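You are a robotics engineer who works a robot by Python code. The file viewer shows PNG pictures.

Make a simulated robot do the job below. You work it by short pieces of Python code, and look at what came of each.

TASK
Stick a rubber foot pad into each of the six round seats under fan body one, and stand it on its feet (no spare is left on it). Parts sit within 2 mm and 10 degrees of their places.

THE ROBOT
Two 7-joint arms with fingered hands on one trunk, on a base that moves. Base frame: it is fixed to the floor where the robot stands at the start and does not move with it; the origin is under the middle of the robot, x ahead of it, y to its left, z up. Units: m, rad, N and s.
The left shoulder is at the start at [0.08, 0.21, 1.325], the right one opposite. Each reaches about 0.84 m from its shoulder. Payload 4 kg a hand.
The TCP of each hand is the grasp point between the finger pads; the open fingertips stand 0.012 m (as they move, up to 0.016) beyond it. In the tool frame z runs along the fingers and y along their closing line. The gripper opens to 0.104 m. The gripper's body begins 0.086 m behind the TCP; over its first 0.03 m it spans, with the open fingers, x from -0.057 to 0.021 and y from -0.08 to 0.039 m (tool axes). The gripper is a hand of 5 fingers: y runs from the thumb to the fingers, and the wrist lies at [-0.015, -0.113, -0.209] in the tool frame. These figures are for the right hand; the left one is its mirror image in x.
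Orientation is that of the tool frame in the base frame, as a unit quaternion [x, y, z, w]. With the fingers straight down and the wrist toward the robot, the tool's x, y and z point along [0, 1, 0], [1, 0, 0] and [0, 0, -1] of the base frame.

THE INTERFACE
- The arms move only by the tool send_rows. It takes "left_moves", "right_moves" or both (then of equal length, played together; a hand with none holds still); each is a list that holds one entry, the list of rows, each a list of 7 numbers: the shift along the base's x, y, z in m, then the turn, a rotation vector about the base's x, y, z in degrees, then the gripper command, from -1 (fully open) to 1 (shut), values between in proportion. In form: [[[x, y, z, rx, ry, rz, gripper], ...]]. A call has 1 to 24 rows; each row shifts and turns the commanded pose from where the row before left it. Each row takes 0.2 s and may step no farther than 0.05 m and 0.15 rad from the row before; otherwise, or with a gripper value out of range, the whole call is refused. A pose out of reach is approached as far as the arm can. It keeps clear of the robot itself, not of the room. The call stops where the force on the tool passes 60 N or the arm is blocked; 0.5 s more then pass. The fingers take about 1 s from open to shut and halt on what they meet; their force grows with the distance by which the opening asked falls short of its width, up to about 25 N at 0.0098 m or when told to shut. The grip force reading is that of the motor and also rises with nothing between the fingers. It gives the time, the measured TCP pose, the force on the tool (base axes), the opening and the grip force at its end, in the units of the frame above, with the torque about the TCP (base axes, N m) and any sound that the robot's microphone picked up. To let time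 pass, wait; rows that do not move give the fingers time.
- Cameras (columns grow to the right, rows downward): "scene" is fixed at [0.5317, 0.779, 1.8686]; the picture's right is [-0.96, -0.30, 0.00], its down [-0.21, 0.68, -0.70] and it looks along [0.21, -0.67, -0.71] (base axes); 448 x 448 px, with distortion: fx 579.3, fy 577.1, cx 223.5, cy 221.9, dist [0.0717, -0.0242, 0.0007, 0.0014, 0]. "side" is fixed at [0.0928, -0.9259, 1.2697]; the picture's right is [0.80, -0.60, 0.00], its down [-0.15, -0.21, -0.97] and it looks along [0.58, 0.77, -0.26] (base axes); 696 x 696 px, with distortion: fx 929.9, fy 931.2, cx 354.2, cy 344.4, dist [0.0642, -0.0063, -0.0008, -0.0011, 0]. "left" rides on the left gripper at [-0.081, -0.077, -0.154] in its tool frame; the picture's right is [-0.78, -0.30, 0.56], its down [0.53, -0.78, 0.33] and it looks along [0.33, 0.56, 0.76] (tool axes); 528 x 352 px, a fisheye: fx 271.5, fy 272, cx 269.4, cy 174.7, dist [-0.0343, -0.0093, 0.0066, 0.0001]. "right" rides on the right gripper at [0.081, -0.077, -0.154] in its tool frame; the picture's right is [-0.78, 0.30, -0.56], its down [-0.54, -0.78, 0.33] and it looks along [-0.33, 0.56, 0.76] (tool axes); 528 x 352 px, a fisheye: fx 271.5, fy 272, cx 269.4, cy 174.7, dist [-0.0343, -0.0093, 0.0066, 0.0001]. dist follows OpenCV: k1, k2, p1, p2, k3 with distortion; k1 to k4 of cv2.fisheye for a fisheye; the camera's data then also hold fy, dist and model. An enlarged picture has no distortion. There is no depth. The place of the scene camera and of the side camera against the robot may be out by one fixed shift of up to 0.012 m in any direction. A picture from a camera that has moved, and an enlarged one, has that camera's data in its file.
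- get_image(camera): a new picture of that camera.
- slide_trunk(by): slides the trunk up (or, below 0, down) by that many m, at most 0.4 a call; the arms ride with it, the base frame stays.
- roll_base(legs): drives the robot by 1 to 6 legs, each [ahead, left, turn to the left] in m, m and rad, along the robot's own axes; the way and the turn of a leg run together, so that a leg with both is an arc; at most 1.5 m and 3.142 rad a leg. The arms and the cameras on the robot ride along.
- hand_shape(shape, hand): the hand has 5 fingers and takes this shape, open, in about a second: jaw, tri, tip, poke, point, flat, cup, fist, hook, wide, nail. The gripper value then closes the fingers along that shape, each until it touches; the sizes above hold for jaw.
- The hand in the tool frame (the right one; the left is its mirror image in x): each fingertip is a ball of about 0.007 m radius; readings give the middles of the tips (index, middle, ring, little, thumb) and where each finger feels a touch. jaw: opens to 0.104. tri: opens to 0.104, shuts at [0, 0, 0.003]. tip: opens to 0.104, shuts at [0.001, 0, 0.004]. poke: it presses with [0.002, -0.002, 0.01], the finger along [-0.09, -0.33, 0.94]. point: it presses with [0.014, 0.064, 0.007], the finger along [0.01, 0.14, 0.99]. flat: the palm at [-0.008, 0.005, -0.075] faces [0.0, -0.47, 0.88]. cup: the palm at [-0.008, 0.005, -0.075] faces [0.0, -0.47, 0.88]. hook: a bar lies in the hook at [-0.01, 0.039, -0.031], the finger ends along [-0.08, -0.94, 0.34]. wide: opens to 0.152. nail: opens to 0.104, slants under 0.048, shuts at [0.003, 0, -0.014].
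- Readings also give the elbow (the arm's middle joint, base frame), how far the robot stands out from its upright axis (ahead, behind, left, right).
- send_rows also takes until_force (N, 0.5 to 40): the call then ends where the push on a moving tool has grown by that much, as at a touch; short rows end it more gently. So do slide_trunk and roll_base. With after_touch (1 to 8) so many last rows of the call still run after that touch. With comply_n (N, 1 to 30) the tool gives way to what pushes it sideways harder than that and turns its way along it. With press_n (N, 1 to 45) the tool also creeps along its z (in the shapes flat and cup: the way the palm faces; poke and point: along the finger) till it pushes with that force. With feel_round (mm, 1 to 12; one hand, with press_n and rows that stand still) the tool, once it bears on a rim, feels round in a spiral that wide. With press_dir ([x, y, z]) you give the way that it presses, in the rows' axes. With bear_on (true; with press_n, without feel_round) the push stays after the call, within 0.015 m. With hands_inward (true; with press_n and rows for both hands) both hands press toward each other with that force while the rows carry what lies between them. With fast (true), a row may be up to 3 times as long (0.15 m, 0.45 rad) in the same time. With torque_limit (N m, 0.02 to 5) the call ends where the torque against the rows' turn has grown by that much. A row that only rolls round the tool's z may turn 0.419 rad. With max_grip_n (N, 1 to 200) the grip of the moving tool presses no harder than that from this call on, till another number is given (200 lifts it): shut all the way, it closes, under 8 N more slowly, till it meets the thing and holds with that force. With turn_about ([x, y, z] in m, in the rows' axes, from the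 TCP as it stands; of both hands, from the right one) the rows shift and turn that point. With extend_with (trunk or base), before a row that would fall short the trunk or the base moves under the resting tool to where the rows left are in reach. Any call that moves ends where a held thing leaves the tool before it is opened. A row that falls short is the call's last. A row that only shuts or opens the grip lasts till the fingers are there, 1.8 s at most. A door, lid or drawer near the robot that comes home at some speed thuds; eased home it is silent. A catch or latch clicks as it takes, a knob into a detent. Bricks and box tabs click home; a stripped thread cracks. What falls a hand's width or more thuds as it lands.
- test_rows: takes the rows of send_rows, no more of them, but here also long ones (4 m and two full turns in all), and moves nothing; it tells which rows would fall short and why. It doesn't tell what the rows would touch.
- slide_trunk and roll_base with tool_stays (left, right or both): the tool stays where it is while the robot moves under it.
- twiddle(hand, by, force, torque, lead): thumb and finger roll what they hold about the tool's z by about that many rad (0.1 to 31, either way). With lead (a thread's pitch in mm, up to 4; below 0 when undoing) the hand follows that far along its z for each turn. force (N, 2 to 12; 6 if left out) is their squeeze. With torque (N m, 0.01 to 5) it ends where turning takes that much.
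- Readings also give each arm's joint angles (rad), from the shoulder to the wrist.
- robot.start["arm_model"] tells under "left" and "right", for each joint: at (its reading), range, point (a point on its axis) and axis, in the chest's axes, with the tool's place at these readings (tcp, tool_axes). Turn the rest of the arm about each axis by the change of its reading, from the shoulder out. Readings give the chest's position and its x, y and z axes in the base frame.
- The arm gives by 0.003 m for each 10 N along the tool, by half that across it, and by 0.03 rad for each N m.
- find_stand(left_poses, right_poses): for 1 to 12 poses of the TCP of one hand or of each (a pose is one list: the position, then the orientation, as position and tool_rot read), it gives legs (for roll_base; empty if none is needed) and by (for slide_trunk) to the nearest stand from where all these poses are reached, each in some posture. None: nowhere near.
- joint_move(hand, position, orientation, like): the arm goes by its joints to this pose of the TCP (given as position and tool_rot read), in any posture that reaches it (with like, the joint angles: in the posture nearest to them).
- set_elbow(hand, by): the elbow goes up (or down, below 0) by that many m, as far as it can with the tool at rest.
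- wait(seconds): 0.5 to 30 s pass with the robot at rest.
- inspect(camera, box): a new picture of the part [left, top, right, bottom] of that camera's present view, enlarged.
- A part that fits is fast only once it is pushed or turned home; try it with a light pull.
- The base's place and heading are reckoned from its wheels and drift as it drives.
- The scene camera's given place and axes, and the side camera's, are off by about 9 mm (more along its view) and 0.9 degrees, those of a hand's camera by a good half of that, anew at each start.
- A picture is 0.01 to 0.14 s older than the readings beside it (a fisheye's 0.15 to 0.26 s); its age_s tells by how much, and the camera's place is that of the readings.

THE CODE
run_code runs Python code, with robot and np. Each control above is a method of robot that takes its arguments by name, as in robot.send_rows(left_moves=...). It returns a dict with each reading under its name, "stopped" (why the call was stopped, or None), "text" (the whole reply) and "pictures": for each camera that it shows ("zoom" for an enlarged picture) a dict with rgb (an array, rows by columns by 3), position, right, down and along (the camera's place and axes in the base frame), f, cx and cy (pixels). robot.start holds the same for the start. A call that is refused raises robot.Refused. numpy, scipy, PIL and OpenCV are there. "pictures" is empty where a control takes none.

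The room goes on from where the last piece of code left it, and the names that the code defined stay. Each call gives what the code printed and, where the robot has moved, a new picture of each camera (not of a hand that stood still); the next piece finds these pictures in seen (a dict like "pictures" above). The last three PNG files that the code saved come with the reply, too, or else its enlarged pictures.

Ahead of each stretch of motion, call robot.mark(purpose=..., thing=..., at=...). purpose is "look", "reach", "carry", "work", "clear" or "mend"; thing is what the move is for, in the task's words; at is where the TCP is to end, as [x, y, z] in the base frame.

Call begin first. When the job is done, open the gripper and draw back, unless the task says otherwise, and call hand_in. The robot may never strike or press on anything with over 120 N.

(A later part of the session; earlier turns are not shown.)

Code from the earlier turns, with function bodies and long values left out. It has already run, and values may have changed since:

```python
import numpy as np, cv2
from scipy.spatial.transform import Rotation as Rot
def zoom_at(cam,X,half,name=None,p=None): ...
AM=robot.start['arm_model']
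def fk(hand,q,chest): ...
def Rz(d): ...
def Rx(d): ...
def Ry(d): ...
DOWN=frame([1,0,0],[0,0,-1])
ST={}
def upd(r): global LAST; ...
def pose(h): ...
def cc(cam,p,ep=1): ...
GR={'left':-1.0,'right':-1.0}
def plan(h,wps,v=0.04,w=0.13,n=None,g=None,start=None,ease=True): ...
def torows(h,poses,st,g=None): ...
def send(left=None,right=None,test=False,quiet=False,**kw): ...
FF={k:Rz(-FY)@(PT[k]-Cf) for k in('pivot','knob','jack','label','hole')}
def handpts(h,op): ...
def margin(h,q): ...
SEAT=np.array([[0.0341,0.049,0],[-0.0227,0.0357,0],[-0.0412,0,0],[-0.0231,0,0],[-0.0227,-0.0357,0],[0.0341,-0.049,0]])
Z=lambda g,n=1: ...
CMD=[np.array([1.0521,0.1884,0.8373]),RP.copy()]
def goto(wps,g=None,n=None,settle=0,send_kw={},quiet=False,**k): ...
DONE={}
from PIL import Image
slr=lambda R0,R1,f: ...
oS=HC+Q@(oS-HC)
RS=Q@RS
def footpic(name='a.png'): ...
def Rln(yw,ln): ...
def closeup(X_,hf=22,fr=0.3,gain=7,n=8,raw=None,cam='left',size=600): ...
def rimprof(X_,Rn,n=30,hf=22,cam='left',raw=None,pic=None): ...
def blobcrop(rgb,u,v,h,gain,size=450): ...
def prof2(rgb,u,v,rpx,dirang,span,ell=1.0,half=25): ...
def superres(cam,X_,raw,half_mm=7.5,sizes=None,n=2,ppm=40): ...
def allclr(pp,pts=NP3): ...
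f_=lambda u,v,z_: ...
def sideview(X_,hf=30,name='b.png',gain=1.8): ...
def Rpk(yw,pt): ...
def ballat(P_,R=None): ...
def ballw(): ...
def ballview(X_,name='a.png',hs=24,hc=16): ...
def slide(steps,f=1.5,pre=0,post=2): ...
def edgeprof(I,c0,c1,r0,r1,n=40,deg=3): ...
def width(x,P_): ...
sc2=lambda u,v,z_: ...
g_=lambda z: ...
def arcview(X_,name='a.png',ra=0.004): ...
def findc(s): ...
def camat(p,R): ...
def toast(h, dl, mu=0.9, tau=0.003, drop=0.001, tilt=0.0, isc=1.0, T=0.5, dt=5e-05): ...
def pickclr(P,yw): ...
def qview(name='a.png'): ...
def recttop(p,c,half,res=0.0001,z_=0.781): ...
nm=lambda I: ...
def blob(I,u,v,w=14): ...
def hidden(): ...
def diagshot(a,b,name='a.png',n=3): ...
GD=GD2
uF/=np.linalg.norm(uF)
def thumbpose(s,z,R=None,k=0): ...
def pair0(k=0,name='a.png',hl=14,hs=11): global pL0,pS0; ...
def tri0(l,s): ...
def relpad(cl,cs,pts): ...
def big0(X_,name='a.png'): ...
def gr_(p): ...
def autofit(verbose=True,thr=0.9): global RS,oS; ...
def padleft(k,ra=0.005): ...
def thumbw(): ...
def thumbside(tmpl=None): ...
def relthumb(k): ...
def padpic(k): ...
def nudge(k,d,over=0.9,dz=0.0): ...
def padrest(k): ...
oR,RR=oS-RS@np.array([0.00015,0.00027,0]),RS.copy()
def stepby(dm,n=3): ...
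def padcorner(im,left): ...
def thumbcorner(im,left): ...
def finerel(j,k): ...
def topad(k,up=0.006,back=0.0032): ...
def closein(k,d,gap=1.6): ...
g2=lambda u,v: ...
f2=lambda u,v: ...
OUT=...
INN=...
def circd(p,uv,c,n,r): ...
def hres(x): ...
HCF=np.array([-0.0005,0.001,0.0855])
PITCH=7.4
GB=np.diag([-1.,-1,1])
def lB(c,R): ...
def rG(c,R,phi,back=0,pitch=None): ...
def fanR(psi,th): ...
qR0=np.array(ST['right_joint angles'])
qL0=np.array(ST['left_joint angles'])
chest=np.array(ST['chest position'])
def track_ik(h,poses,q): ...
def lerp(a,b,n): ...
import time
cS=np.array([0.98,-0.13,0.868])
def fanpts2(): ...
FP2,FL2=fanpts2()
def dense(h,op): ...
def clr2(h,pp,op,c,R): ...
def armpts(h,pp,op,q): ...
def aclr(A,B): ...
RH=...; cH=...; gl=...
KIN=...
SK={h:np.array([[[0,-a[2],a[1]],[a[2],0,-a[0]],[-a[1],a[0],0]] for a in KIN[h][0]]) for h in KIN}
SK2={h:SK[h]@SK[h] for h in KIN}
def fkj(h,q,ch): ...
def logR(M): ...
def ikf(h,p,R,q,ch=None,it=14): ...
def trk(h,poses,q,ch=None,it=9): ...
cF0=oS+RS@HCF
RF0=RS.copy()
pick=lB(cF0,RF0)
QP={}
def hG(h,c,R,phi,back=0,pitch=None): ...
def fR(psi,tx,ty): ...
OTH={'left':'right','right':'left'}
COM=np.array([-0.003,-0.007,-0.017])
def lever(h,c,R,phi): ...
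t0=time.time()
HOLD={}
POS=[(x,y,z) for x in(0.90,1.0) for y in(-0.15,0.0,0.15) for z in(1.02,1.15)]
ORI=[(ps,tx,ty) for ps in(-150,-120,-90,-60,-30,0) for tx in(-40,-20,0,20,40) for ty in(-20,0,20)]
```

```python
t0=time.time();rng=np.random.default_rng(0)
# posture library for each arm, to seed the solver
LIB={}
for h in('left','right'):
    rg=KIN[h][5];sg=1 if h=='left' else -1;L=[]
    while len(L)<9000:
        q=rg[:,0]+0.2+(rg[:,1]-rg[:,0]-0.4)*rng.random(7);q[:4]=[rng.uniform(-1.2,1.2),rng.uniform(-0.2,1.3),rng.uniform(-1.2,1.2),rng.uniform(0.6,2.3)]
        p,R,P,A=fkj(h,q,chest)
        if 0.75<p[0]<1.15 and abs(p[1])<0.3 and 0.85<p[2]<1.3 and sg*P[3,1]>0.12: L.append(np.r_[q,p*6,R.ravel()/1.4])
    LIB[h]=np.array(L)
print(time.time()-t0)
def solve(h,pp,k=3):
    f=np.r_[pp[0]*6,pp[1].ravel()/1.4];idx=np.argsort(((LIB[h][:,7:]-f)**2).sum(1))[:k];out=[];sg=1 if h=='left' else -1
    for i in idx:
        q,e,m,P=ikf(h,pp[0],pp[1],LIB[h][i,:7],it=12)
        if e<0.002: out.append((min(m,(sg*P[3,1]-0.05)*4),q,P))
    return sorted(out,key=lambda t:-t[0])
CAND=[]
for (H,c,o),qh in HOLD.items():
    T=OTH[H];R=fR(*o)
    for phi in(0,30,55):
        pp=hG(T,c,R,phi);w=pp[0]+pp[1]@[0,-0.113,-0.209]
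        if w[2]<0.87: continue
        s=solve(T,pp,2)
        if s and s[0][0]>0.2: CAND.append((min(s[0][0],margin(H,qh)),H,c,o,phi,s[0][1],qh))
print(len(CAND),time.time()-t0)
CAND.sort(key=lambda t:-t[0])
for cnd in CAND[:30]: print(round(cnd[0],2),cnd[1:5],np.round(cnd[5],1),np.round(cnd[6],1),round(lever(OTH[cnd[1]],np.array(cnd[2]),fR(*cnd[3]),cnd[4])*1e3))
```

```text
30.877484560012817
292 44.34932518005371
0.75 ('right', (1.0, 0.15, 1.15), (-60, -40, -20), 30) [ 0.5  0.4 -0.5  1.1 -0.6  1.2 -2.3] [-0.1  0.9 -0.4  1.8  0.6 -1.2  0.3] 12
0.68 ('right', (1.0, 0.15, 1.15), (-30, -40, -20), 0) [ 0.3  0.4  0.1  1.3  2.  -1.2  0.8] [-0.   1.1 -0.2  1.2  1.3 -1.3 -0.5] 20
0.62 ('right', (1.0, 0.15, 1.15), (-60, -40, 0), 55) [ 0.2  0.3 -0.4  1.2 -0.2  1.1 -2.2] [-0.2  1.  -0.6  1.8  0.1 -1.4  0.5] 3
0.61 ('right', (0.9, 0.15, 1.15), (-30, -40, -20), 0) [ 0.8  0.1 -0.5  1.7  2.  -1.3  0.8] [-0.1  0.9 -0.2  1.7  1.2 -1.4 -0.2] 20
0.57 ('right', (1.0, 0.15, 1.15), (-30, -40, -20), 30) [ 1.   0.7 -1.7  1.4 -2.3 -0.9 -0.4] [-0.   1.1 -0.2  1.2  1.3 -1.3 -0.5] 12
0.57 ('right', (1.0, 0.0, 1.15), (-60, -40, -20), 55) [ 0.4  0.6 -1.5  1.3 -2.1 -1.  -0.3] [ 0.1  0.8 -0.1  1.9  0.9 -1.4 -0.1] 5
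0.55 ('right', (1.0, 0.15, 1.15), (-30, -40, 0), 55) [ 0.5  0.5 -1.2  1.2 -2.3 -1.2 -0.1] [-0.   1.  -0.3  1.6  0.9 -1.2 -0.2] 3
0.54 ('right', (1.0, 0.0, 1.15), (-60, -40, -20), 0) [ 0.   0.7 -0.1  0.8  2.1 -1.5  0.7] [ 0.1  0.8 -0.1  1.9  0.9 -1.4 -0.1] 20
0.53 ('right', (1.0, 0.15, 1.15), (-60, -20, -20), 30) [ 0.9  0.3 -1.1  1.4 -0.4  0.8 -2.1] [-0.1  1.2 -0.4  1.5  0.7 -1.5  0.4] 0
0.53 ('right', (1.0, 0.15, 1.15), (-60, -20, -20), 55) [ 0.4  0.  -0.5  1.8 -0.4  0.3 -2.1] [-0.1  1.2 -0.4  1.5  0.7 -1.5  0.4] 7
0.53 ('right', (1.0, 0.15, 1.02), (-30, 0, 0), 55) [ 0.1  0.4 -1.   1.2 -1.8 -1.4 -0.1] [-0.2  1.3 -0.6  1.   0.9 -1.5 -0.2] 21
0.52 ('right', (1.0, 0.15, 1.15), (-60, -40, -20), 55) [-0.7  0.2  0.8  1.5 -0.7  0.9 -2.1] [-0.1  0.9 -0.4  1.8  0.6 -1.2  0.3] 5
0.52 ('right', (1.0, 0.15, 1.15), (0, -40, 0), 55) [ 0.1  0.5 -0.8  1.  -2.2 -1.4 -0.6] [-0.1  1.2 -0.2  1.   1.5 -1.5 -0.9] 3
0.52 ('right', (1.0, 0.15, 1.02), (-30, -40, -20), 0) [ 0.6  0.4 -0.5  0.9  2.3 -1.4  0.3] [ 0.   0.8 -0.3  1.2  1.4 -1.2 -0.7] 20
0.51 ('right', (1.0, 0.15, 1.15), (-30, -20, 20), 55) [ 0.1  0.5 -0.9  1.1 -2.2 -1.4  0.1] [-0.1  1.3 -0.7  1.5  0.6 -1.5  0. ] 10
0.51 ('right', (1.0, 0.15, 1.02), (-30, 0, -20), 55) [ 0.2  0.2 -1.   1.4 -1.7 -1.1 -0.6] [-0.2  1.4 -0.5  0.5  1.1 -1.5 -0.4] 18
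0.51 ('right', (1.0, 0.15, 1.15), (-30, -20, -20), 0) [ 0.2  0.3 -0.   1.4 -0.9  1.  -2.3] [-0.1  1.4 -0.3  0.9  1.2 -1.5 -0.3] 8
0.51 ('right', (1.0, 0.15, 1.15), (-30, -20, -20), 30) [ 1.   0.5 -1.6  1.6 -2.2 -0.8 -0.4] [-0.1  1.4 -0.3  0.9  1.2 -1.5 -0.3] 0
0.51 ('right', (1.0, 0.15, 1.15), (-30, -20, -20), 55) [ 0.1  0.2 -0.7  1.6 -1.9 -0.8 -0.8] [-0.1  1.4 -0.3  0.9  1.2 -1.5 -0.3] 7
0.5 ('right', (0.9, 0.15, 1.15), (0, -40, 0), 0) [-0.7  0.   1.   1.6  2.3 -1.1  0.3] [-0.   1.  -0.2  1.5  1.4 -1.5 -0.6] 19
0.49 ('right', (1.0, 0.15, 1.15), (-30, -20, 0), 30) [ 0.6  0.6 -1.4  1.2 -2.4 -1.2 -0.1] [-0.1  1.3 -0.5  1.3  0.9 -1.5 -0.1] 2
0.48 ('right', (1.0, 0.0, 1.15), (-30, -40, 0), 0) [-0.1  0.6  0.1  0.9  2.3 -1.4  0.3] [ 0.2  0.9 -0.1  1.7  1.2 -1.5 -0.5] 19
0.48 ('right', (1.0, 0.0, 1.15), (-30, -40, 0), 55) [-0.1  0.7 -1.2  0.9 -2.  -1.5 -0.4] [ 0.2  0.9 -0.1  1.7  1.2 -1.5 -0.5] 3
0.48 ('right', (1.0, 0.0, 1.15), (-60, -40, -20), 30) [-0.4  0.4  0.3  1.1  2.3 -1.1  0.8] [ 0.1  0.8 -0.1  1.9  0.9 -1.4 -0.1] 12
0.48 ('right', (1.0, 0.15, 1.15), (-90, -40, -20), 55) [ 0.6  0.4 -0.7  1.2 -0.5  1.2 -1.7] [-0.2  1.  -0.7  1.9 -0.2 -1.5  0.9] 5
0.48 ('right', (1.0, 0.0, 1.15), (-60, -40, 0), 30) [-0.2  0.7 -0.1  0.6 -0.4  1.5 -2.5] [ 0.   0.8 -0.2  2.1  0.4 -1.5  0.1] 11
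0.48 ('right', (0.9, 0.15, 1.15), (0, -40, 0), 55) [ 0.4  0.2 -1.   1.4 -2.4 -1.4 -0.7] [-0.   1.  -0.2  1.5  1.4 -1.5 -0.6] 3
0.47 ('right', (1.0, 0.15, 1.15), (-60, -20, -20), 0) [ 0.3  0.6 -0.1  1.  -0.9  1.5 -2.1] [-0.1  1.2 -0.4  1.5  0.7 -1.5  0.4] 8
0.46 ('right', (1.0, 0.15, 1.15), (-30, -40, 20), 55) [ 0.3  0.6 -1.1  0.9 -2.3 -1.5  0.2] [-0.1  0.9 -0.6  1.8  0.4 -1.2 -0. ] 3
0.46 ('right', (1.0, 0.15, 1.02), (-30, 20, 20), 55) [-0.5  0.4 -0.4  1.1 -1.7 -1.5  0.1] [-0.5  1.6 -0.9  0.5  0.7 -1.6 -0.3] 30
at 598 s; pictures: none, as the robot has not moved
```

```python
t0=time.time()
def flip(T,c,R,phi,cS,ps,n=10,long=False):
    RSd=Rz(ps);rv=Rot.from_matrix(RSd@R.T).as_rotvec()
    if long: rv=rv*(1-2*np.pi/np.linalg.norm(rv))
    c=np.array(c);out=[]
    for t in np.linspace(0,1,n+1)[1:]:
        ct=c+(cS+[0,0,0.05]-c)*np.array([t,t,t**2]);out.append((ct,Rot.from_rotvec(rv*t).as_matrix()@R))
    return out+[(cS,RSd)],np.degrees(np.linalg.norm(rv))
RES=[]
for sc,H,c,o,phi,qt,qh in CAND:
    if sc<0.28 and H=='right': continue
    T=OTH[H];R=fR(*o)
    for ps in(-20,12,40,80):
        for lg in(False,True):
            fp,angd=flip(T,c,R,phi,cS,ps,8,lg)
            if angd>215: continue
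            w,m,el,Q=trk(T,[hG(T,*f,phi) for f in fp],qt,it=6)
            if w<0.003 and m>0.1 and el>0.08: RES.append((min(sc,m),H,c,o,phi,ps,round(angd),round(max(lever(T,*f,phi) for f in fp+[(np.array(c),R)])*1e3),round(np.abs(np.diff(Q,axis=0)).sum(0).max(),1),qt,qh))
print(len(RES),time.time()-t0)
RES.sort(key=lambda t:-t[0])
for H in('right','left'):
    for r_ in [x for x in RES if x[1]==H][:22]: print(round(r_[0],2),r_[1:9],np.round(r_[9],1))
    print()
```

```text
309 52.332006216049194
0.61 ('right', (0.9, 0.15, 1.15), (-30, -40, -20), 0, -20, 139, 35, np.float64(1.3)) [ 0.8  0.1 -0.5  1.7  2.  -1.3  0.8]
0.6 ('right', (1.0, 0.15, 1.15), (-30, -40, -20), 0, -20, 139, 35, np.float64(1.4)) [ 0.3  0.4  0.1  1.3  2.  -1.2  0.8]
0.52 ('right', (1.0, 0.15, 1.02), (-30, -40, -20), 0, -20, 139, 35, np.float64(1.6)) [ 0.6  0.4 -0.5  0.9  2.3 -1.4  0.3]
0.49 ('right', (1.0, 0.0, 1.15), (-60, -40, -20), 0, -20, 136, 34, np.float64(1.4)) [ 0.   0.7 -0.1  0.8  2.1 -1.5  0.7]
0.48 ('right', (1.0, 0.0, 1.15), (-30, -40, 0), 0, -20, 140, 36, np.float64(1.6)) [-0.1  0.6  0.1  0.9  2.3 -1.4  0.3]
0.48 ('right', (1.0, 0.0, 1.15), (-60, -40, -20), 30, -20, 136, 36, np.float64(1.4)) [-0.4  0.4  0.3  1.1  2.3 -1.1  0.8]
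0.48 ('right', (1.0, 0.0, 1.15), (-60, -40, -20), 30, 12, 137, 34, np.float64(2.0)) [-0.4  0.4  0.3  1.1  2.3 -1.1  0.8]
0.48 ('right', (0.9, 0.15, 1.15), (0, -40, 0), 0, -20, 141, 36, np.float64(1.8)) [-0.7  0.   1.   1.6  2.3 -1.1  0.3]
0.48 ('right', (1.0, 0.0, 1.15), (-60, -40, -20), 30, 40, 140, 31, np.float64(2.2)) [-0.4  0.4  0.3  1.1  2.3 -1.1  0.8]
0.47 ('right', (0.9, 0.15, 1.15), (-30, -40, -20), 0, 12, 136, 34, np.float64(1.2)) [ 0.8  0.1 -0.5  1.7  2.  -1.3  0.8]
0.46 ('right', (1.0, 0.0, 1.15), (-60, -40, -20), 0, 12, 137, 31, np.float64(1.3)) [ 0.   0.7 -0.1  0.8  2.1 -1.5  0.7]
0.46 ('right', (0.9, 0.15, 1.15), (-30, -40, 0), 0, 12, 143, 35, np.float64(1.4)) [ 0.4  0.3 -0.2  1.3 -0.8  1.5 -2.5]
0.45 ('right', (1.0, 0.15, 1.15), (-60, -20, -20), 0, 12, 152, 29, np.float64(1.4)) [ 0.3  0.6 -0.1  1.  -0.9  1.5 -2.1]
0.45 ('right', (1.0, 0.15, 1.02), (-30, -40, -20), 0, 12, 136, 34, np.float64(1.5)) [ 0.6  0.4 -0.5  0.9  2.3 -1.4  0.3]
0.45 ('right', (1.0, 0.0, 1.15), (0, -40, 20), 0, -20, 138, 35, np.float64(1.8)) [-0.2  0.6  0.2  0.8  2.4 -1.4 -0.2]
0.45 ('right', (1.0, 0.15, 1.15), (0, -40, 0), 30, 12, 140, 37, np.float64(2.1)) [ 0.6  0.5 -1.2  1.1  0.7  1.2  2.6]
0.45 ('right', (1.0, 0.15, 1.15), (0, -40, 0), 30, 40, 143, 37, np.float64(2.6)) [ 0.6  0.5 -1.2  1.1  0.7  1.2  2.6]
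0.44 ('right', (1.0, 0.0, 1.02), (-30, -40, -20), 0, -20, 139, 35, np.float64(1.5)) [-0.5  0.4  0.6  0.9  2.  -1.2  0.2]
0.43 ('right', (0.9, 0.15, 1.15), (0, -40, 20), 0, -20, 138, 35, np.float64(1.8)) [-0.   0.3  0.3  1.3  2.3 -1.6  0.2]
0.42 ('right', (1.0, 0.15, 1.15), (-30, -20, -20), 0, -20, 159, 35, np.float64(1.4)) [ 0.2  0.3 -0.   1.4 -0.9  1.  -2.3]
0.41 ('right', (1.0, 0.0, 1.15), (-30, -40, 0), 0, 12, 143, 35, np.float64(1.6)) [-0.1  0.6  0.1  0.9  2.3 -1.4  0.3]
0.41 ('right', (1.0, 0.15, 1.15), (-30, -40, -20), 0, 12, 136, 34, np.float64(1.3)) [ 0.3  0.4  0.1  1.3  2.  -1.2  0.8]

0.31 ('left', (1.0, -0.15, 1.02), (-90, 0, 0), 55, 40, 180, 28, np.float64(2.6)) [-0.3  0.2 -0.2  1.2  1.   1.3  0.8]
0.31 ('left', (1.0, -0.15, 1.15), (-90, 20, 20), 0, 80, 159, 20, np.float64(1.5)) [ 0.2  0.5 -0.8  0.9  0.7  1.6  1.2]
0.31 ('left', (1.0, -0.15, 1.15), (-90, 20, 20), 30, 12, 152, 30, np.float64(2.2)) [-0.9  0.1  0.7  1.6  0.5  0.8  0.9]
0.31 ('left', (1.0, -0.15, 1.15), (-90, 20, 20), 55, 80, 159, 31, np.float64(1.8)) [ 0.1  0.  -0.5  1.9  1.6  0.7 -0.3]
0.29 ('left', (1.0, -0.15, 1.15), (-90, 0, 20), 55, 40, 162, 25, np.float64(1.9)) [-0.9  0.1  0.7  1.6  0.7  0.8  0.6]
0.29 ('left', (1.0, -0.15, 1.15), (-90, 0, 20), 30, 80, 160, 19, np.float64(2.5)) [ 0.3  0.4 -0.8  1.1  0.7  1.4  1. ]
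0.28 ('left', (1.0, -0.15, 1.15), (-120, 0, 20), 30, 80, 160, 19, np.float64(2.7)) [-0.5  0.5  0.4  0.9  0.3  1.6  0.7]
0.27 ('left', (1.0, -0.15, 1.15), (-90, -20, 20), 55, 12, 177, 24, np.float64(2.8)) [ 0.3  0.4 -0.9  1.2  0.9  1.4  0.8]
0.27 ('left', (1.0, -0.15, 1.02), (-60, 40, 20), 55, 12, 137, 35, np.float64(1.5)) [-0.7 -0.1  0.8  1.9  0.9 -0.3  0.6]
0.27 ('left', (1.0, -0.15, 1.02), (-60, 40, 20), 55, 40, 140, 35, np.float64(1.6)) [-0.7 -0.1  0.8  1.9  0.9 -0.3  0.6]
0.27 ('left', (1.0, -0.15, 1.02), (-60, 40, 20), 55, 80, 149, 35, np.float64(1.8)) [-0.7 -0.1  0.8  1.9  0.9 -0.3  0.6]
0.22 ('left', (1.0, -0.15, 1.15), (-120, -20, 0), 55, 40, 183, 24, np.float64(2.5)) [-0.6  0.6  0.3  0.8  0.7  1.7  0.7]
0.22 ('left', (1.0, -0.15, 1.02), (-60, 40, 20), 30, 80, 149, 34, np.float64(1.6)) [-0.7 -0.1  0.8  1.5 -0.5  0.6  2.2]
0.22 ('left', (1.0, -0.15, 1.15), (-90, 20, 20), 30, 80, 159, 28, np.float64(2.6)) [-0.9  0.1  0.7  1.6  0.5  0.8  0.9]
0.21 ('left', (1.0, -0.15, 1.15), (-120, -20, 20), 55, 40, 164, 24, np.float64(2.4)) [-0.6  0.5  0.4  0.9  0.4  1.6  0.5]
0.2 ('left', (1.0, -0.15, 1.15), (-90, -40, 0), 55, 12, 205, 24, np.float64(3.2)) [-0.1  0.6 -0.6  0.7  1.   1.8  1.3]
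0.2 ('left', (0.9, -0.15, 1.15), (-120, 20, 20), 30, 40, 157, 28, np.float64(2.8)) [-0.6  0.  -0.   1.6  0.9  1.5  0.1]
0.2 ('left', (0.9, -0.15, 1.15), (-120, 20, 20), 55, 12, 154, 31, np.float64(2.3)) [-1.   0.1  0.2  1.8 -1.9 -1.5  2.7]
0.2 ('left', (0.9, -0.15, 1.15), (-120, 20, 20), 55, 40, 157, 31, np.float64(2.9)) [-1.   0.1  0.2  1.8 -1.9 -1.5  2.7]
0.2 ('left', (1.0, -0.15, 1.15), (-60, 40, 20), 0, 80, 149, 30, np.float64(1.1)) [ 0.4  0.2 -0.5  1.4  0.   0.9  2. ]
0.2 ('left', (1.0, -0.15, 1.15), (-60, 40, 20), 30, 12, 137, 35, np.float64(1.3)) [ 1.   0.  -0.9  1.9  1.8 -0.3 -0.1]
0.2 ('left', (1.0, -0.15, 1.15), (-60, 40, 20), 30, 40, 140, 34, np.float64(1.2)) [ 1.   0.  -0.9  1.9  1.8 -0.3 -0.1]
at 598 s; pictures: none, as the robot has not moved
```

```python
GBR=Rz(-4)@GB@Ry(6);TIPS_R=np.array([[0.0066,0.0635,0.002],[-0.011,0.0635,0.002],[-0.0263,0.0635,-0.0018],[-0.0436,0.061,-0.021],[0,-0.0635,0.0005]])
GOFFR=np.array([-0.002,0,0.0052])
for sy in(6,-6):
    G_=Rz(-4)@GB@Ry(sy);print(sy,np.round((GOFFR+TIPS_R@G_.T)*1e3,1).tolist())
```

```text
6 [[-13.2, -62.9, 6.5], [4.3, -64.1, 8.3], [19.9, -65.2, 6.2], [39.2, -64.0, -11.1], [2.4, 63.3, 5.7]]
-6 [[-12.8, -62.9, 7.9], [4.7, -64.1, 6.0], [19.5, -65.2, 0.7], [34.8, -63.7, -20.2], [2.5, 63.3, 5.7]]
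at 598 s; pictures: none, as the robot has not moved
```

```python
GBR=Rz(-4)@GB@Ry(3);GOFFR=np.array([-0.002,0,0.005])
def rB(c,R,back=0): Rt=R@GBR;return np.array(c)+R@(GOFFR-HCF)-Rt[:,2]*back,Rt
cF0=oS-RS@np.array([0.00074,0.00122,0])+RS@HCF;pickR=rB(cF0,RS);hovR=rB(cF0,RS,0.05)
print(np.round(pickR[0],4),np.round(pickR[1],2),clr2('right',pickR,0.135,cF0,RS),clr2('right',pickR,0.113,cF0,RS))
pR_,RR_=pose('right')
wpsR=[(np.array([0.81,-0.17,1.09]),slr(RR_,hovR[1],0.35)),(np.array([0.89,-0.05,1.04]),slr(RR_,hovR[1],0.8)),hovR]
posR,stR=plan('right',wpsR,w=0.135)
w,m,el,QR=trk('right',posR+[pickR],qR0);print('to pick',len(posR),round(w,4),round(m,2),round(el,2));print(np.round(QR[::3],2),np.round(QR[-1],2),np.round(fkj('right',QR[-1],chest)[2][[3,5]],2))
print([min(clr2('right',p,0.12,cF0,RS).values()) for p in posR])
for cH,o in[((0.97,0.05,1.12),(-35,-45,-5)),((0.95,0.08,1.12),(-40,-45,-10)),((0.97,0.08,1.08),(-30,-45,-10)),((0.95,0.05,1.10),(-40,-40,-15)),((0.96,0.10,1.12),(-30,-50,0))]:
    cH=np.array(cH);RH=fR(*o);gr=rB(cH,RH);gl=hG('left',cH,RH,0)
    a=trk('right',[rB(cF0+[0,0,0.05],RS)]+lerp(rB(cF0+[0,0,0.05],RS),gr,6)+[rB(cH,RH,0.06)],QR[-1]);s=solve('left',hG('left',cH,RH,0,0.07),4)
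    s=[x for x in s if x[1][5]<0] or s
    b=trk('left',[gl],s[0][1]);fp,an=flip('left',cH,RH,0,cS,12,10);c_=trk('left',[hG('left',*f,0) for f in fp],b[3][-1])
    print(cH,o,'R',np.round(a[:3],2),np.round(a[3][-2],1),'pre',round(s[0][0],2),'L',np.round(b[:3],2),np.round(b[3][-1],1),'flip',round(an),np.round(c_[:3],2),'arms',round(aclr(armpts('left',gl,0.11,b[3][-1]),armpts('right',gr,0.113,a[3][-2])),3),'Lwrist',np.round(fkj('left',b[3][-1],chest)[2][[3,5]],2).tolist(),'lever',[round(lever('left',*f,0)*1e3) for f in [(cH,RH)]+fp[::2]])
```

```text
[0.9255 0.0323 0.9143] [[ 0.41  0.91  0.03]
 [ 0.91 -0.41 -0.07]
 [-0.05  0.05 -1.  ]] {'head': 46, 'rim': 49, 'shaft': 105, 'knob': 54, 'neck': 4, 'foot': 5, 'pad': 9} {'head': 38, 'rim': 42, 'shaft': 98, 'knob': 52, 'neck': -4, 'foot': -3, 'pad': 3}
to pick 19 0.0 0.02 0.14
[[ 0.9   0.18 -0.23  1.44  2.42 -1.96 -1.11]
 [ 0.96  0.02 -0.15  1.76  2.11 -1.76 -0.96]
 [ 0.8  -0.12  0.    2.12  1.75 -1.52 -0.76]
 [ 0.42 -0.18  0.04  2.41  1.1  -1.21 -0.36]
 [ 0.07  0.1  -0.33  2.42  0.01 -1.37  0.39]
 [-0.29  0.49 -0.44  2.04 -0.41 -1.83  0.78]
 [-0.37  0.76 -0.62  1.5  -0.3  -1.99  1.14]] [-0.31  0.68 -0.7   1.46 -0.29 -1.87  1.22] [[ 0.69 -0.16  0.98]
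 [ 0.81  0.08  1.12]]
[238, 237, 235, 232, 227, 221, 215, 206, 195, 182, 167, 151, 133, 116, 100, 80, 61, 44, 37]
[0.97 0.05 1.12] (-35, -45, -5) R [0.   0.01 0.16] [ 0.5  0.8 -0.6  1.8  1.4 -1.1 -0.4] pre 0.4 L [0.   0.54 0.25] [ 0.2  0.5 -0.3  1.   2.3 -1.4  0.4] flip 137 [0.   0.49 0.15] arms 0.098 Lwrist [[0.65, 0.25, 0.96], [0.95, 0.25, 0.95]] lever [22, 28, 34, 33, 25, 12, 4]
[0.95 0.08 1.12] (-40, -45, -10) R [0.   0.01 0.16] [ 0.4  0.8 -0.6  1.9  1.2 -1.1 -0.2] pre 0.41 L [0.   0.56 0.27] [ 0.4  0.5 -0.4  1.1  2.3 -1.4  0.5] flip 136 [0.   0.5  0.15] arms 0.098 Lwrist [[0.62, 0.27, 0.95], [0.93, 0.28, 0.96]] lever [22, 27, 33, 33, 25, 12, 4]
[0.97 0.08 1.08] (-30, -45, -10) R [0.   0.01 0.16] [ 0.4  0.8 -0.6  1.6  1.6 -1.1 -0.6] pre 0.47 L [0.   0.56 0.26] [ 0.4  0.4 -0.4  1.1  2.3 -1.3  0.3] flip 135 [0.   0.47 0.15] arms 0.098 Lwrist [[0.61, 0.26, 0.94], [0.91, 0.28, 0.92]] lever [22, 28, 34, 33, 25, 12, 4]
[0.95 0.05 1.1 ] (-40, -40, -15) R [0.   0.01 0.16] [ 0.5  0.8 -0.6  1.8  1.4 -1.2 -0.3] pre 0.49 L [0.   0.68 0.23] [ 0.2  0.3 -0.1  1.2  2.2 -1.3  0.5] flip 138 [0.   0.45 0.15] arms 0.098 Lwrist [[0.6, 0.23, 0.94], [0.9, 0.25, 0.94]] lever [20, 25, 33, 32, 25, 12, 4]
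[0.96 0.1  1.12] (-30, -50, 0) R [0.   0.01 0.16] [ 0.5  0.8 -0.7  1.9  1.3 -0.9 -0.4] pre 0.27 L [0.   0.48 0.28] [ 0.4  0.6 -0.3  1.   2.3 -1.5  0.3] flip 134 [0.   0.49 0.15] arms 0.098 Lwrist [[0.65, 0.28, 0.96], [0.95, 0.3, 0.96]] lever [24, 29, 35, 33, 25, 12, 4]
at 598 s; pictures: none, as the robot has not moved
```

```python
for dz in(0,0.05,0.09):
    ch=chest+[0,0,dz];st=(pR_+[0,0,dz],RR_)
    wps=[(np.array([0.81,-0.17,1.09+dz*.7]),slr(RR_,hovR[1],0.35)),(np.array([0.89,-0.05,1.04+dz*.3]),slr(RR_,hovR[1],0.8)),hovR]
    posR,stR=plan('right',wps,w=0.135,start=st);w,m,el,QR=trk('right',posR+[pickR],qR0,ch)
    cH=np.array([0.95,0.05,1.10+dz]);RH=fR(-38,-42,-10);gr=rB(cH,RH);gl=hG('left',cH,RH,0)
    a=trk('right',[rB(cF0+[0,0,0.05],RS)]+lerp(rB(cF0+[0,0,0.05],RS),gr,6)+[rB(cH,RH,0.06)],QR[-1],ch)
    b=trk('left',[hG('left',cH,RH,0,0.07),gl],np.array([0.2,0.3,-0.1,1.2,2.2,-1.3,0.5]),ch);fp,an=flip('left',cH,RH,0,cS,12,10);c_=trk('left',[hG('left',*f,0) for f in fp],b[3][-1],ch)
    print(dz,'hover',np.round(QR[-2],2),'pick',np.round(QR[-1],2),'lift',np.round(a[:3],2),'L',np.round(b[:3],2),'flip',np.round(c_[:3],2),np.round(c_[3][-1],2))
posR,stR=plan('right',wpsR,w=0.135)
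RLw=Rz(-35)@Rx(-0)@DOWN
rr=torows('right',posR+[pickR],stR,-0.78) if False else torows('right',posR,stR,-0.78)
rl=[[0,0,0.02,0,0,0,GD]]*4+[[0,0.03,0,0,0,0,GD]]*8
rl=rl+Z(GD,len(rr)-len(rl))
print(robot.test_rows(left_moves=[rl],right_moves=[rr])['text'])
```

```text
0 hover [-0.37  0.76 -0.62  1.5  -0.3  -1.99  1.14] pick [-0.31  0.68 -0.7   1.46 -0.29 -1.87  1.22] lift [0.   0.01 0.16] L [0.   0.4  0.23] flip [0.   0.45 0.15] [-0.32  1.19 -1.37  0.95  0.55 -1.45  1.51]
0.05 hover [-0.4   0.65 -0.58  1.45 -0.37 -1.86  1.17] pick [-0.35  0.58 -0.65  1.38 -0.36 -1.74  1.26] lift [0.   0.14 0.16] L [0.   0.4  0.23] flip [0.   0.53 0.14] [-0.36  1.08 -1.3   0.85  0.42 -1.36  1.5 ]
0.09 hover [-0.4   0.58 -0.58  1.39 -0.39 -1.76  1.22] pick [-0.36  0.53 -0.64  1.3  -0.39 -1.63  1.31] lift [0.   0.24 0.16] L [0.   0.4  0.23] flip [0.   0.59 0.13] [-0.41  1.01 -1.24  0.75  0.34 -1.27  1.49]
every row is in reach
left fingertips at the last pose, as now bent (base frame): [[1.035, 0.301, 1.011], [0.982, 0.309, 1.057], [0.975, 0.326, 1.064], [0.973, 0.338, 1.069], [0.943, 0.291, 1.005]]
right fingertips at the last pose, as now bent (base frame): [[0.981, 0.018, 0.965], [0.976, 0.001, 0.966], [0.971, -0.014, 0.971], [0.961, -0.026, 0.991], [0.867, 0.062, 0.961]]
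at 598 s; pictures: scene, side
```

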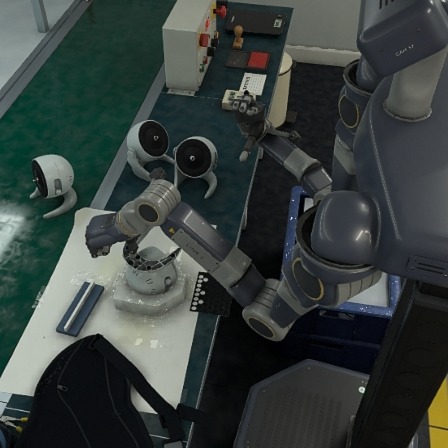

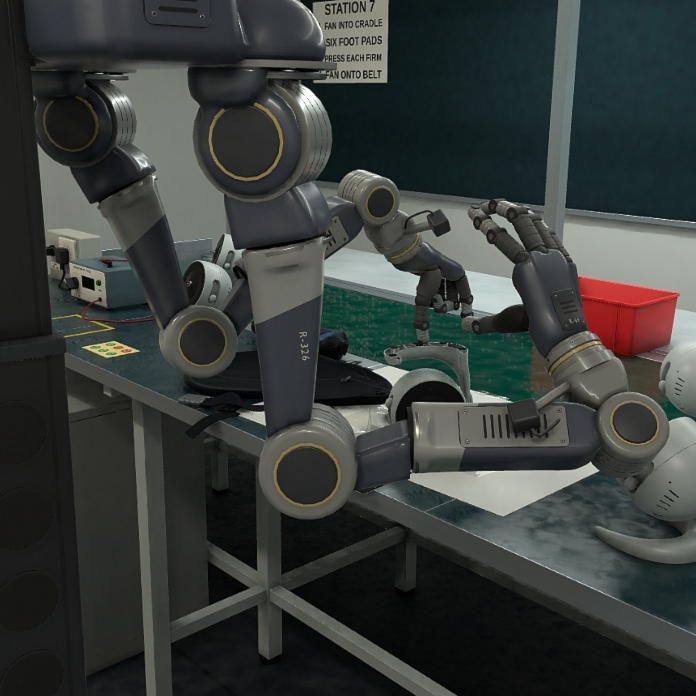

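```python
robot.mark(purpose='clear',thing='rubber foot pad in seat 3',at=[float(a) for a in CMD[0]+[0,0,0.085]])
r=goto([(CMD[0]+RS@(-uF*0.003+[0,0,-0.005]),CMD[1])],n=2,quiet=True)
r=upd(robot.slide_trunk(by=0.08));print(r['stopped'],pose('left')[0],pose('right')[0],ST['chest position'])
if pose('left')[0][2]>1.005:
    r=upd(robot.hand_shape(shape='wide',hand='left'));GR['left']=-1;print(r['left_fingertips'],r['left_opening'])
chest=np.array(ST['chest position']);CMD[0],CMD[1]=pose('left')
autofit(2);zl,z=footpic('a.png')
```

```text
None [0.9923 0.0577 1.0161] [ 0.7728 -0.2195  1.1674] [0.4435, 0.0061, 1.3087]
[[-0.006, 0.082, -0.0126], [0.0112, 0.0772, -0.0092], [0.0291, 0.0799, -0.0139], [0.0456, 0.0676, -0.0279], [-0.0002, -0.0827, -0.0134]] 0.1493
foot moved [-0.8  -1.1  -0.27] turn [-0.37  0.38 -0.08] n [('sc', 1), ('sc', 2), ('sc', 3), ('sc', 6), ('sc', 7), ('sc', 8)] rms 0.13 tilt 6.9
[('sc', 1, [-0.3, -0.0]), ('sc', 2, [0.2, -0.1]), ('sc', 3, [0.1, 0.2]), ('sc', 6, [-0.1, 0.0]), ('sc', 7, [0.1, -0.1]), ('sc', 8, [0.0, 0.0])]
at 601 s; pictures: scene, right, left, side, a.png
```

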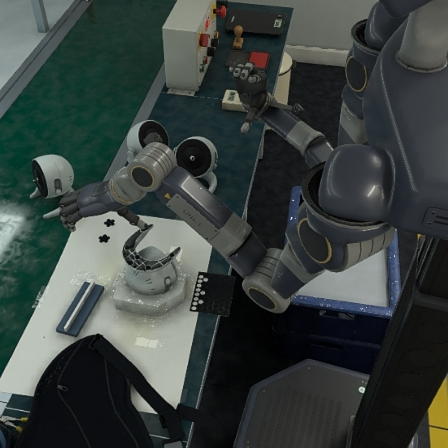

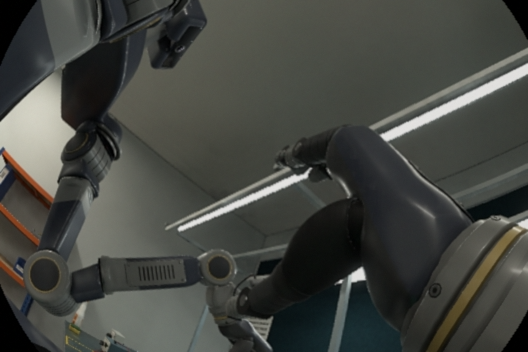

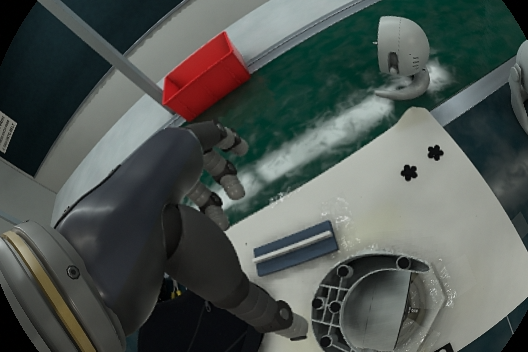

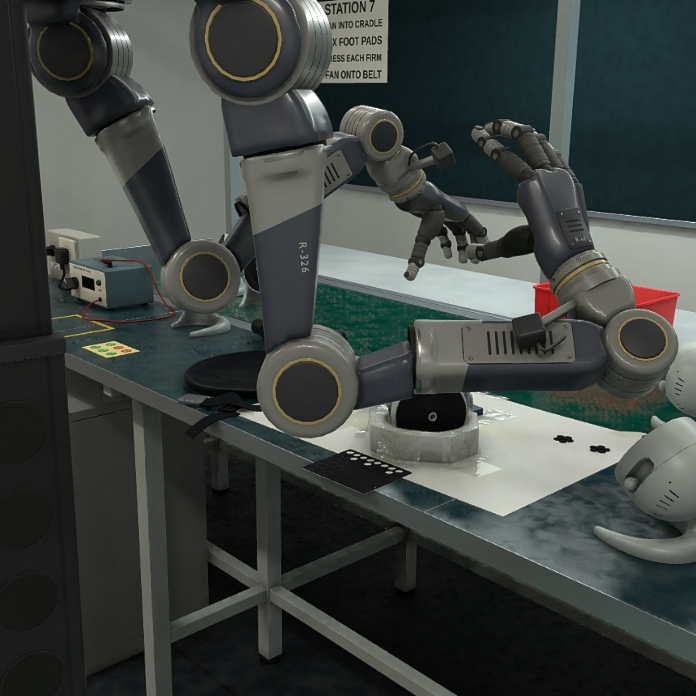

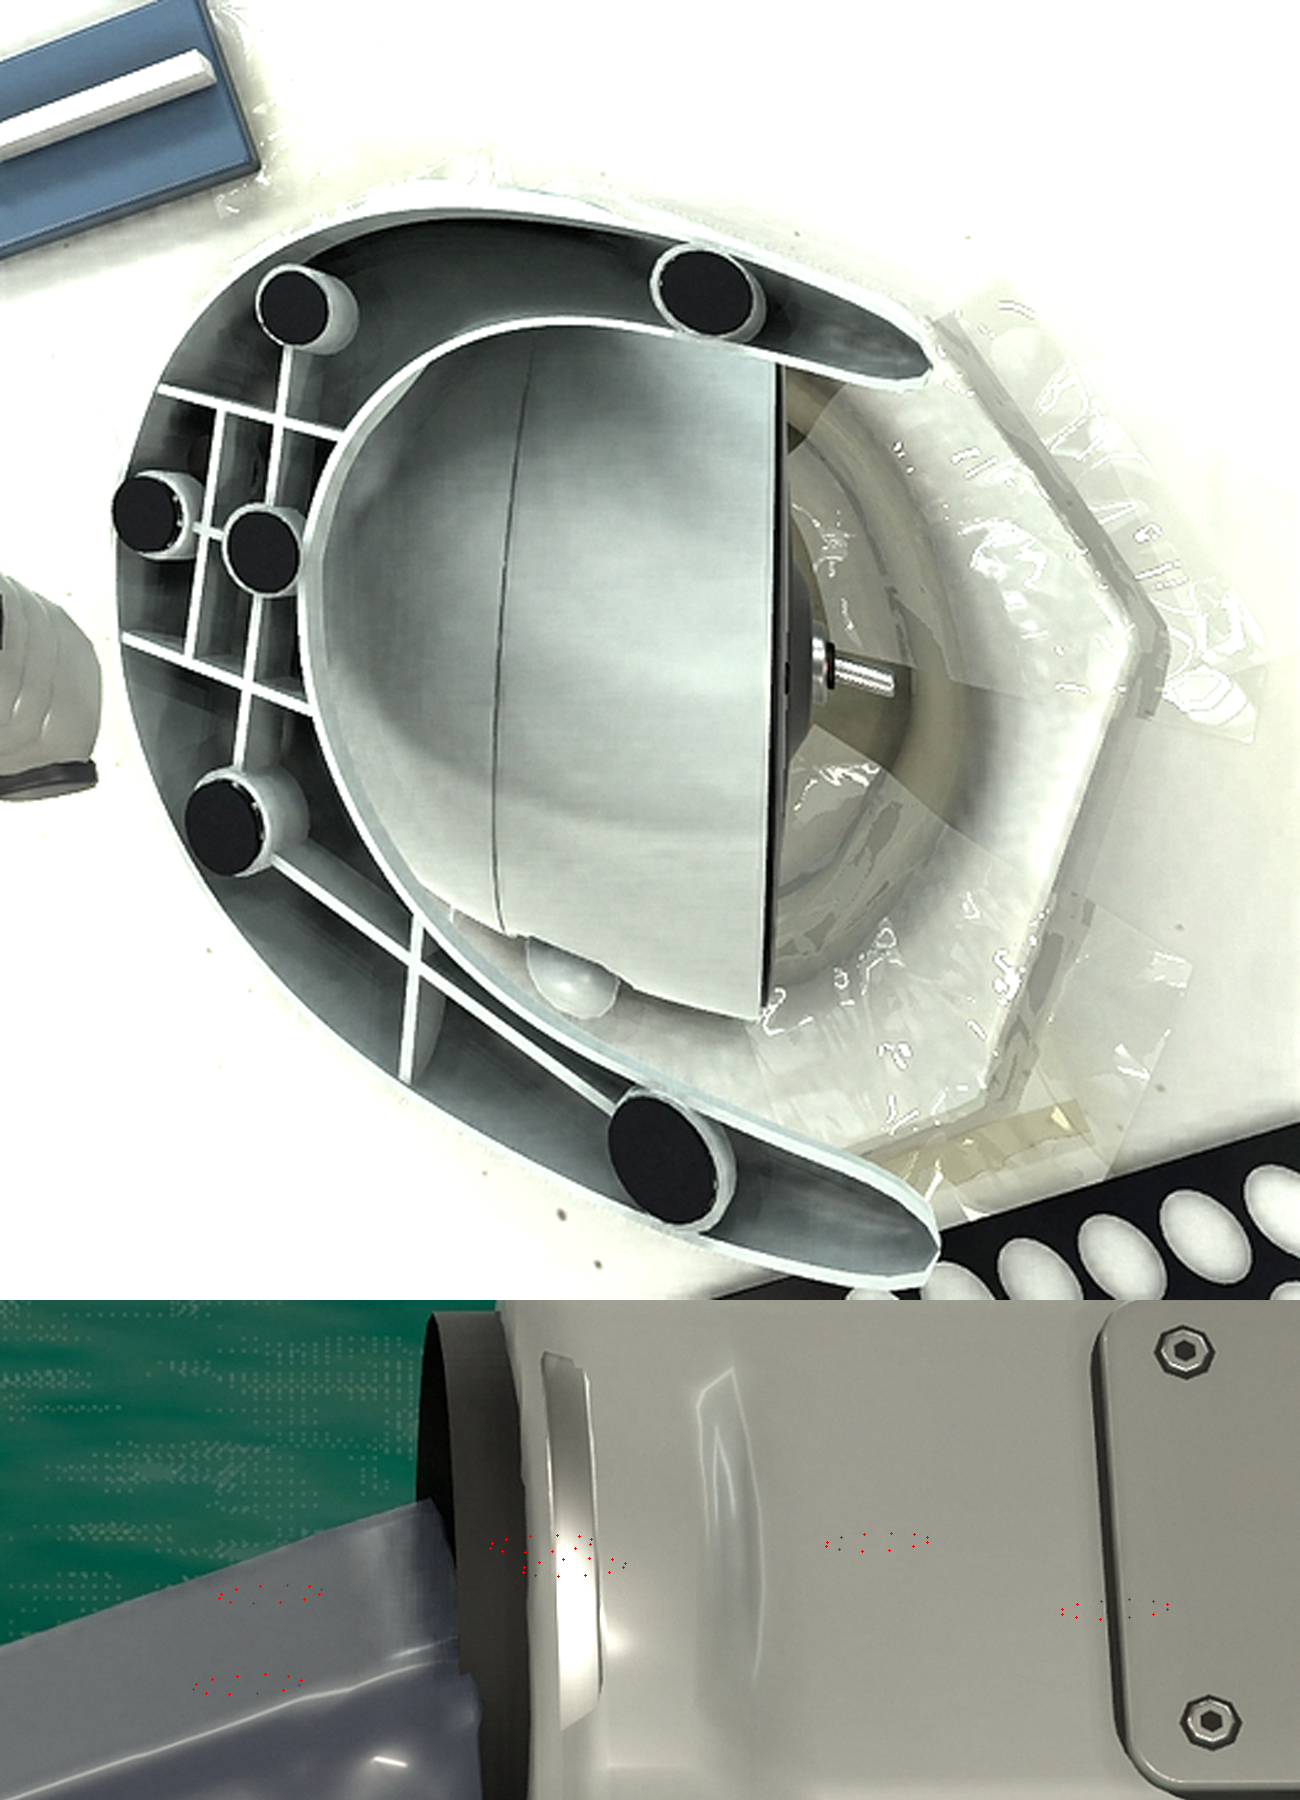

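```python
oS,RS=oR.copy(),RR.copy();autofit(False)
cF0=oS+RS@HCF;pickR=rB(cF0,RS);hovR=rB(cF0,RS,0.035)
cH=np.array([0.95,0.05,1.17]);RH=fR(-38,-42,-10);glH=hG('left',cH,RH,0);preL=hG('left',cH,RH,0,0.075);print(np.round(preL[0],3),np.round(preL[1],2),np.round(rB(cH,RH)[0],3))
qL0=np.array(ST['left_joint angles']);qR0=np.array(ST['right_joint angles'])
pL_,RL_=pose('left');pR_,RR_=pose('right')
W=(np.array([0.985,0.205,1.02]),Rz(-28)@Rx(-62)@DOWN);print(np.round(W[1],2))
wps=[(np.array([0.81,-0.175,1.15]),slr(RR_,hovR[1],0.33)),(np.array([0.885,-0.06,1.07]),slr(RR_,hovR[1],0.78)),(hovR[0]+[-0.004,-0.008,0.03],slr(RR_,hovR[1],0.98)),hovR]
posR,stR=plan('right',wps,w=0.135);N=len(posR)
posL,stL=plan('left',[(np.array([1.0,0.14,1.03]),slr(RL_,W[1],0.45)),W],n=12);posL=posL+[posL[-1]]*(N-12)
a=trk('right',posR+[pickR],qR0);b=trk('left',posL,qL0);print(N,np.round(a[:3],2),np.round(b[:3],2),np.round(b[3][-1],2),np.round(fkj('left',b[3][-1],chest)[2][[3,5]],2))
print('arms',[round(aclr(armpts('left',pl,0.14,ql),armpts('right',pr,0.135,qr)),2) for pl,pr,ql,qr in zip(posL+[W],posR+[pickR],list(b[3])+[b[3][-1]],a[3])])
print([min(clr2('right',p,0.135,cF0,RS).values()) for p in posR],[min(clr2('left',p,0.14,cF0,RS).values()) for p in posL[:12]])
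cl=W[0]+W[1]@[-0.081,-0.077,-0.154];v=W[1].T@(oS-cl);v/=np.linalg.norm(v);print('view',np.round([v@[-0.78,-0.30,0.56],v@[0.53,-0.78,0.33],v@[0.33,0.56,0.76]],2),np.round(RS.T@(cl-oS),3))
gR=list(np.linspace(-0.45,-0.78,N));gL=list(np.linspace(-1,-0.55,12))+[-0.55]*(N-12)
rr=torows('right',posR,stR,gR)+Z(-0.78,2);rl=torows('left',posL,stL,gL)+Z(-0.55,2)
print(robot.test_rows(left_moves=[rl],right_moves=[rr])['text'])
```

```text
[0.973 0.112 1.104] [[-0.46  0.83 -0.31]
 [-0.59 -0.54 -0.6 ]
 [-0.67 -0.1   0.74]] [0.928 0.001 1.23 ]
[[ 0.22  0.88 -0.41]
 [ 0.41 -0.47 -0.78]
 [-0.88  0.   -0.47]]
20 [0.   0.03 0.16] [0.   0.32 0.16] [ 0.72  0.88 -0.76  0.77  1.75 -1.55 -0.37] [[0.68 0.37 1.11]
 [0.97 0.43 1.1 ]]
arms [np.float64(0.22), np.float64(0.25), np.float64(0.27), np.float64(0.29), np.float64(0.3), np.float64(0.3), np.float64(0.3), np.float64(0.3), np.float64(0.31), np.float64(0.32), np.float64(0.32), np.float64(0.29), np.float64(0.27), np.float64(0.25), np.float64(0.24), np.float64(0.21), np.float64(0.18), np.float64(0.16), np.float64(0.11), np.float64(0.09), np.float64(0.07)]
[273, 272, 269, 266, 261, 255, 247, 238, 228, 215, 201, 185, 167, 149, 130, 108, 85, 62, 41, 27] [88, 96, 106, 117, 128, 138, 148, 158, 168, 168, 166, 165]
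view [0.27 0.21 0.94] [-0.251  0.092 -0.278]
every row is in reach
left fingertips at the last pose, as now bent (base frame): [[1.061, 0.174, 1.031], [1.059, 0.181, 1.015], [1.067, 0.19, 1.001], [1.066, 0.214, 0.993], [0.916, 0.254, 1.027]]
right fingertips at the last pose, as now bent (base frame): [[0.981, 0.018, 0.951], [0.977, 0.001, 0.952], [0.971, -0.014, 0.957], [0.961, -0.025, 0.976], [0.867, 0.062, 0.947]]
at 601 s; pictures: scene, side, 3615_zoom.png, 3616_zoom.png, 3617_zoom.png
```

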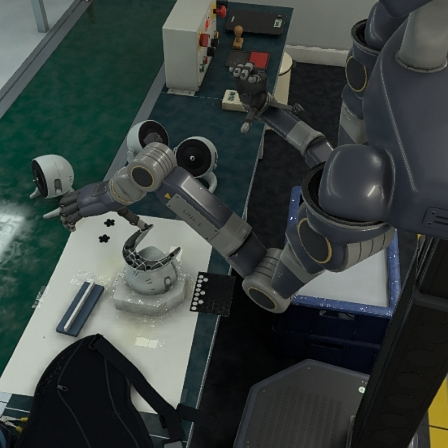

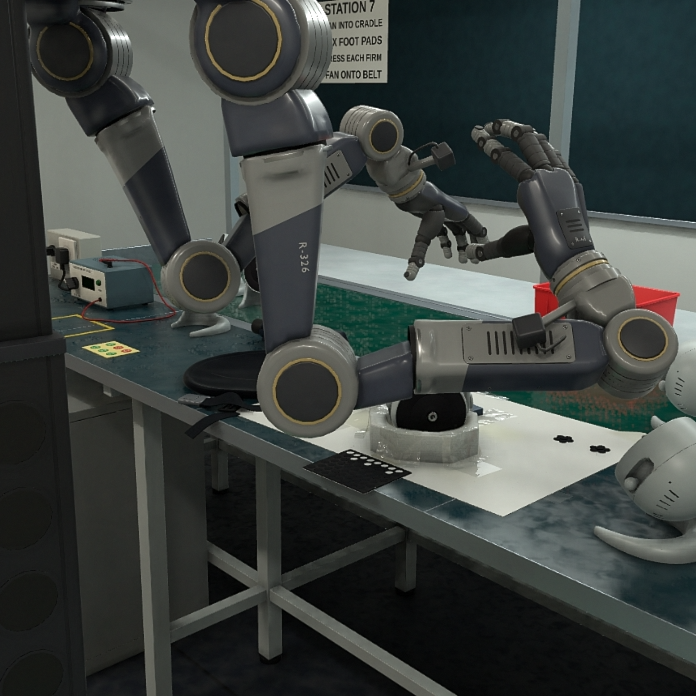

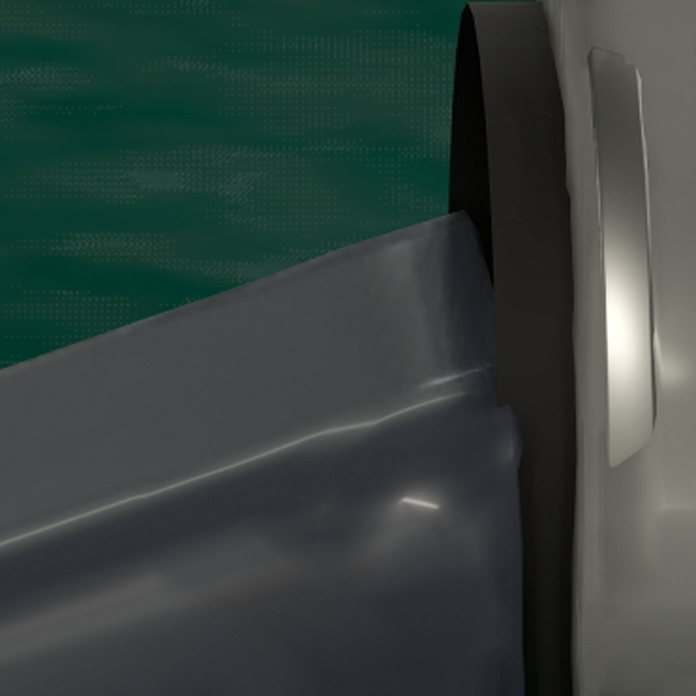

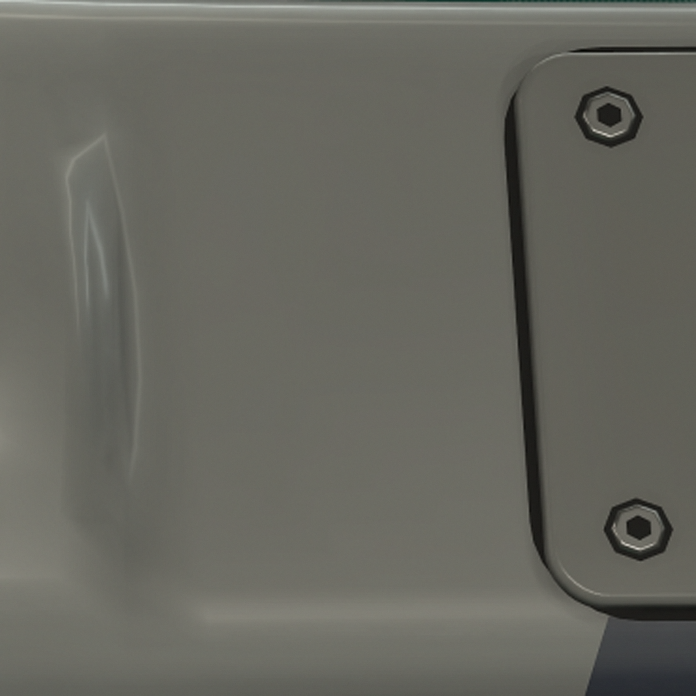

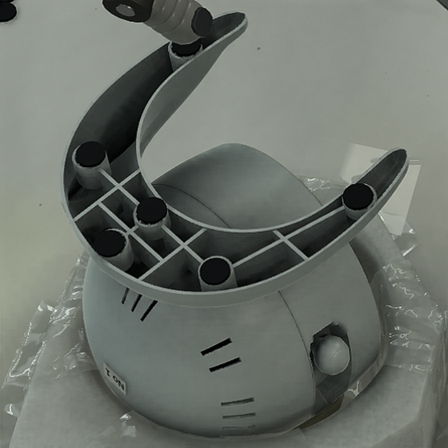

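```python
robot.mark(purpose='reach',thing='fan body one',at=[float(a) for a in pickR[0]])
r=send(left=rl,right=rr);CMD[0],CMD[1]=W;CR=[hovR[0].copy(),hovR[1].copy()]
print(np.round((pose('right')[0]-hovR[0])*1e3,1),np.degrees(Rot.from_matrix(pose('right')[1]@hovR[1].T).as_rotvec()),r['right_fingertips'],np.round(r['right_joint angles'],2),ST['chest position'])
def two(name='a.png',X_=None,hr=75,hl=48,gain=1.8):
    global zRt,zLt
    X_=oS if X_ is None else X_
    zRt=zoom_at('right',X_,hr,None,cc('right',robot.get_image(camera='right')['pictures']['right']));zLt=zoom_at('left',X_,hl,None,cc('left',robot.get_image(camera='left')['pictures']['left']))
    Image.fromarray(np.hstack([cv2.resize(np.clip(z['rgb']*gain,0,255).astype(np.uint8),(900,900),interpolation=cv2.INTER_CUBIC) for z in(zRt,zLt)])).save(name)
two(hr=100,hl=66)
```

```text
t 606.4 stopped None
  left [0.985, 0.2044, 1.0205] F [0.3, -0.4, -0.1] T [-0.01, -0.02, 0.02] open 0.1173 grip 0.0 q [0.133, 0.867, 0.782, 0.82, 0.564, -1.963, -0.532]
  right [0.9227, 0.0394, 0.9488] F [-0.8, 0.2, -0.5] T [0.02, -0.01, -0.01] open 0.1357 grip 0.0 q [-0.234, 0.667, -0.895, 1.389, -0.202, -1.792, 1.374]
[-2.   4.5 -0.6] [-0.0346 -0.2583  0.0588] [[0.0063, 0.0746, -0.0062], [-0.011, 0.0753, -0.0057], [-0.0286, 0.0752, -0.01], [-0.0429, 0.0698, -0.0292], [0.0011, -0.0743, -0.0067]] [-0.23  0.67 -0.9   1.39 -0.2  -1.79  1.37] [0.4434, 0.0067, 1.3101]
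at 606 s; pictures: scene, right, left, side, a.png
```

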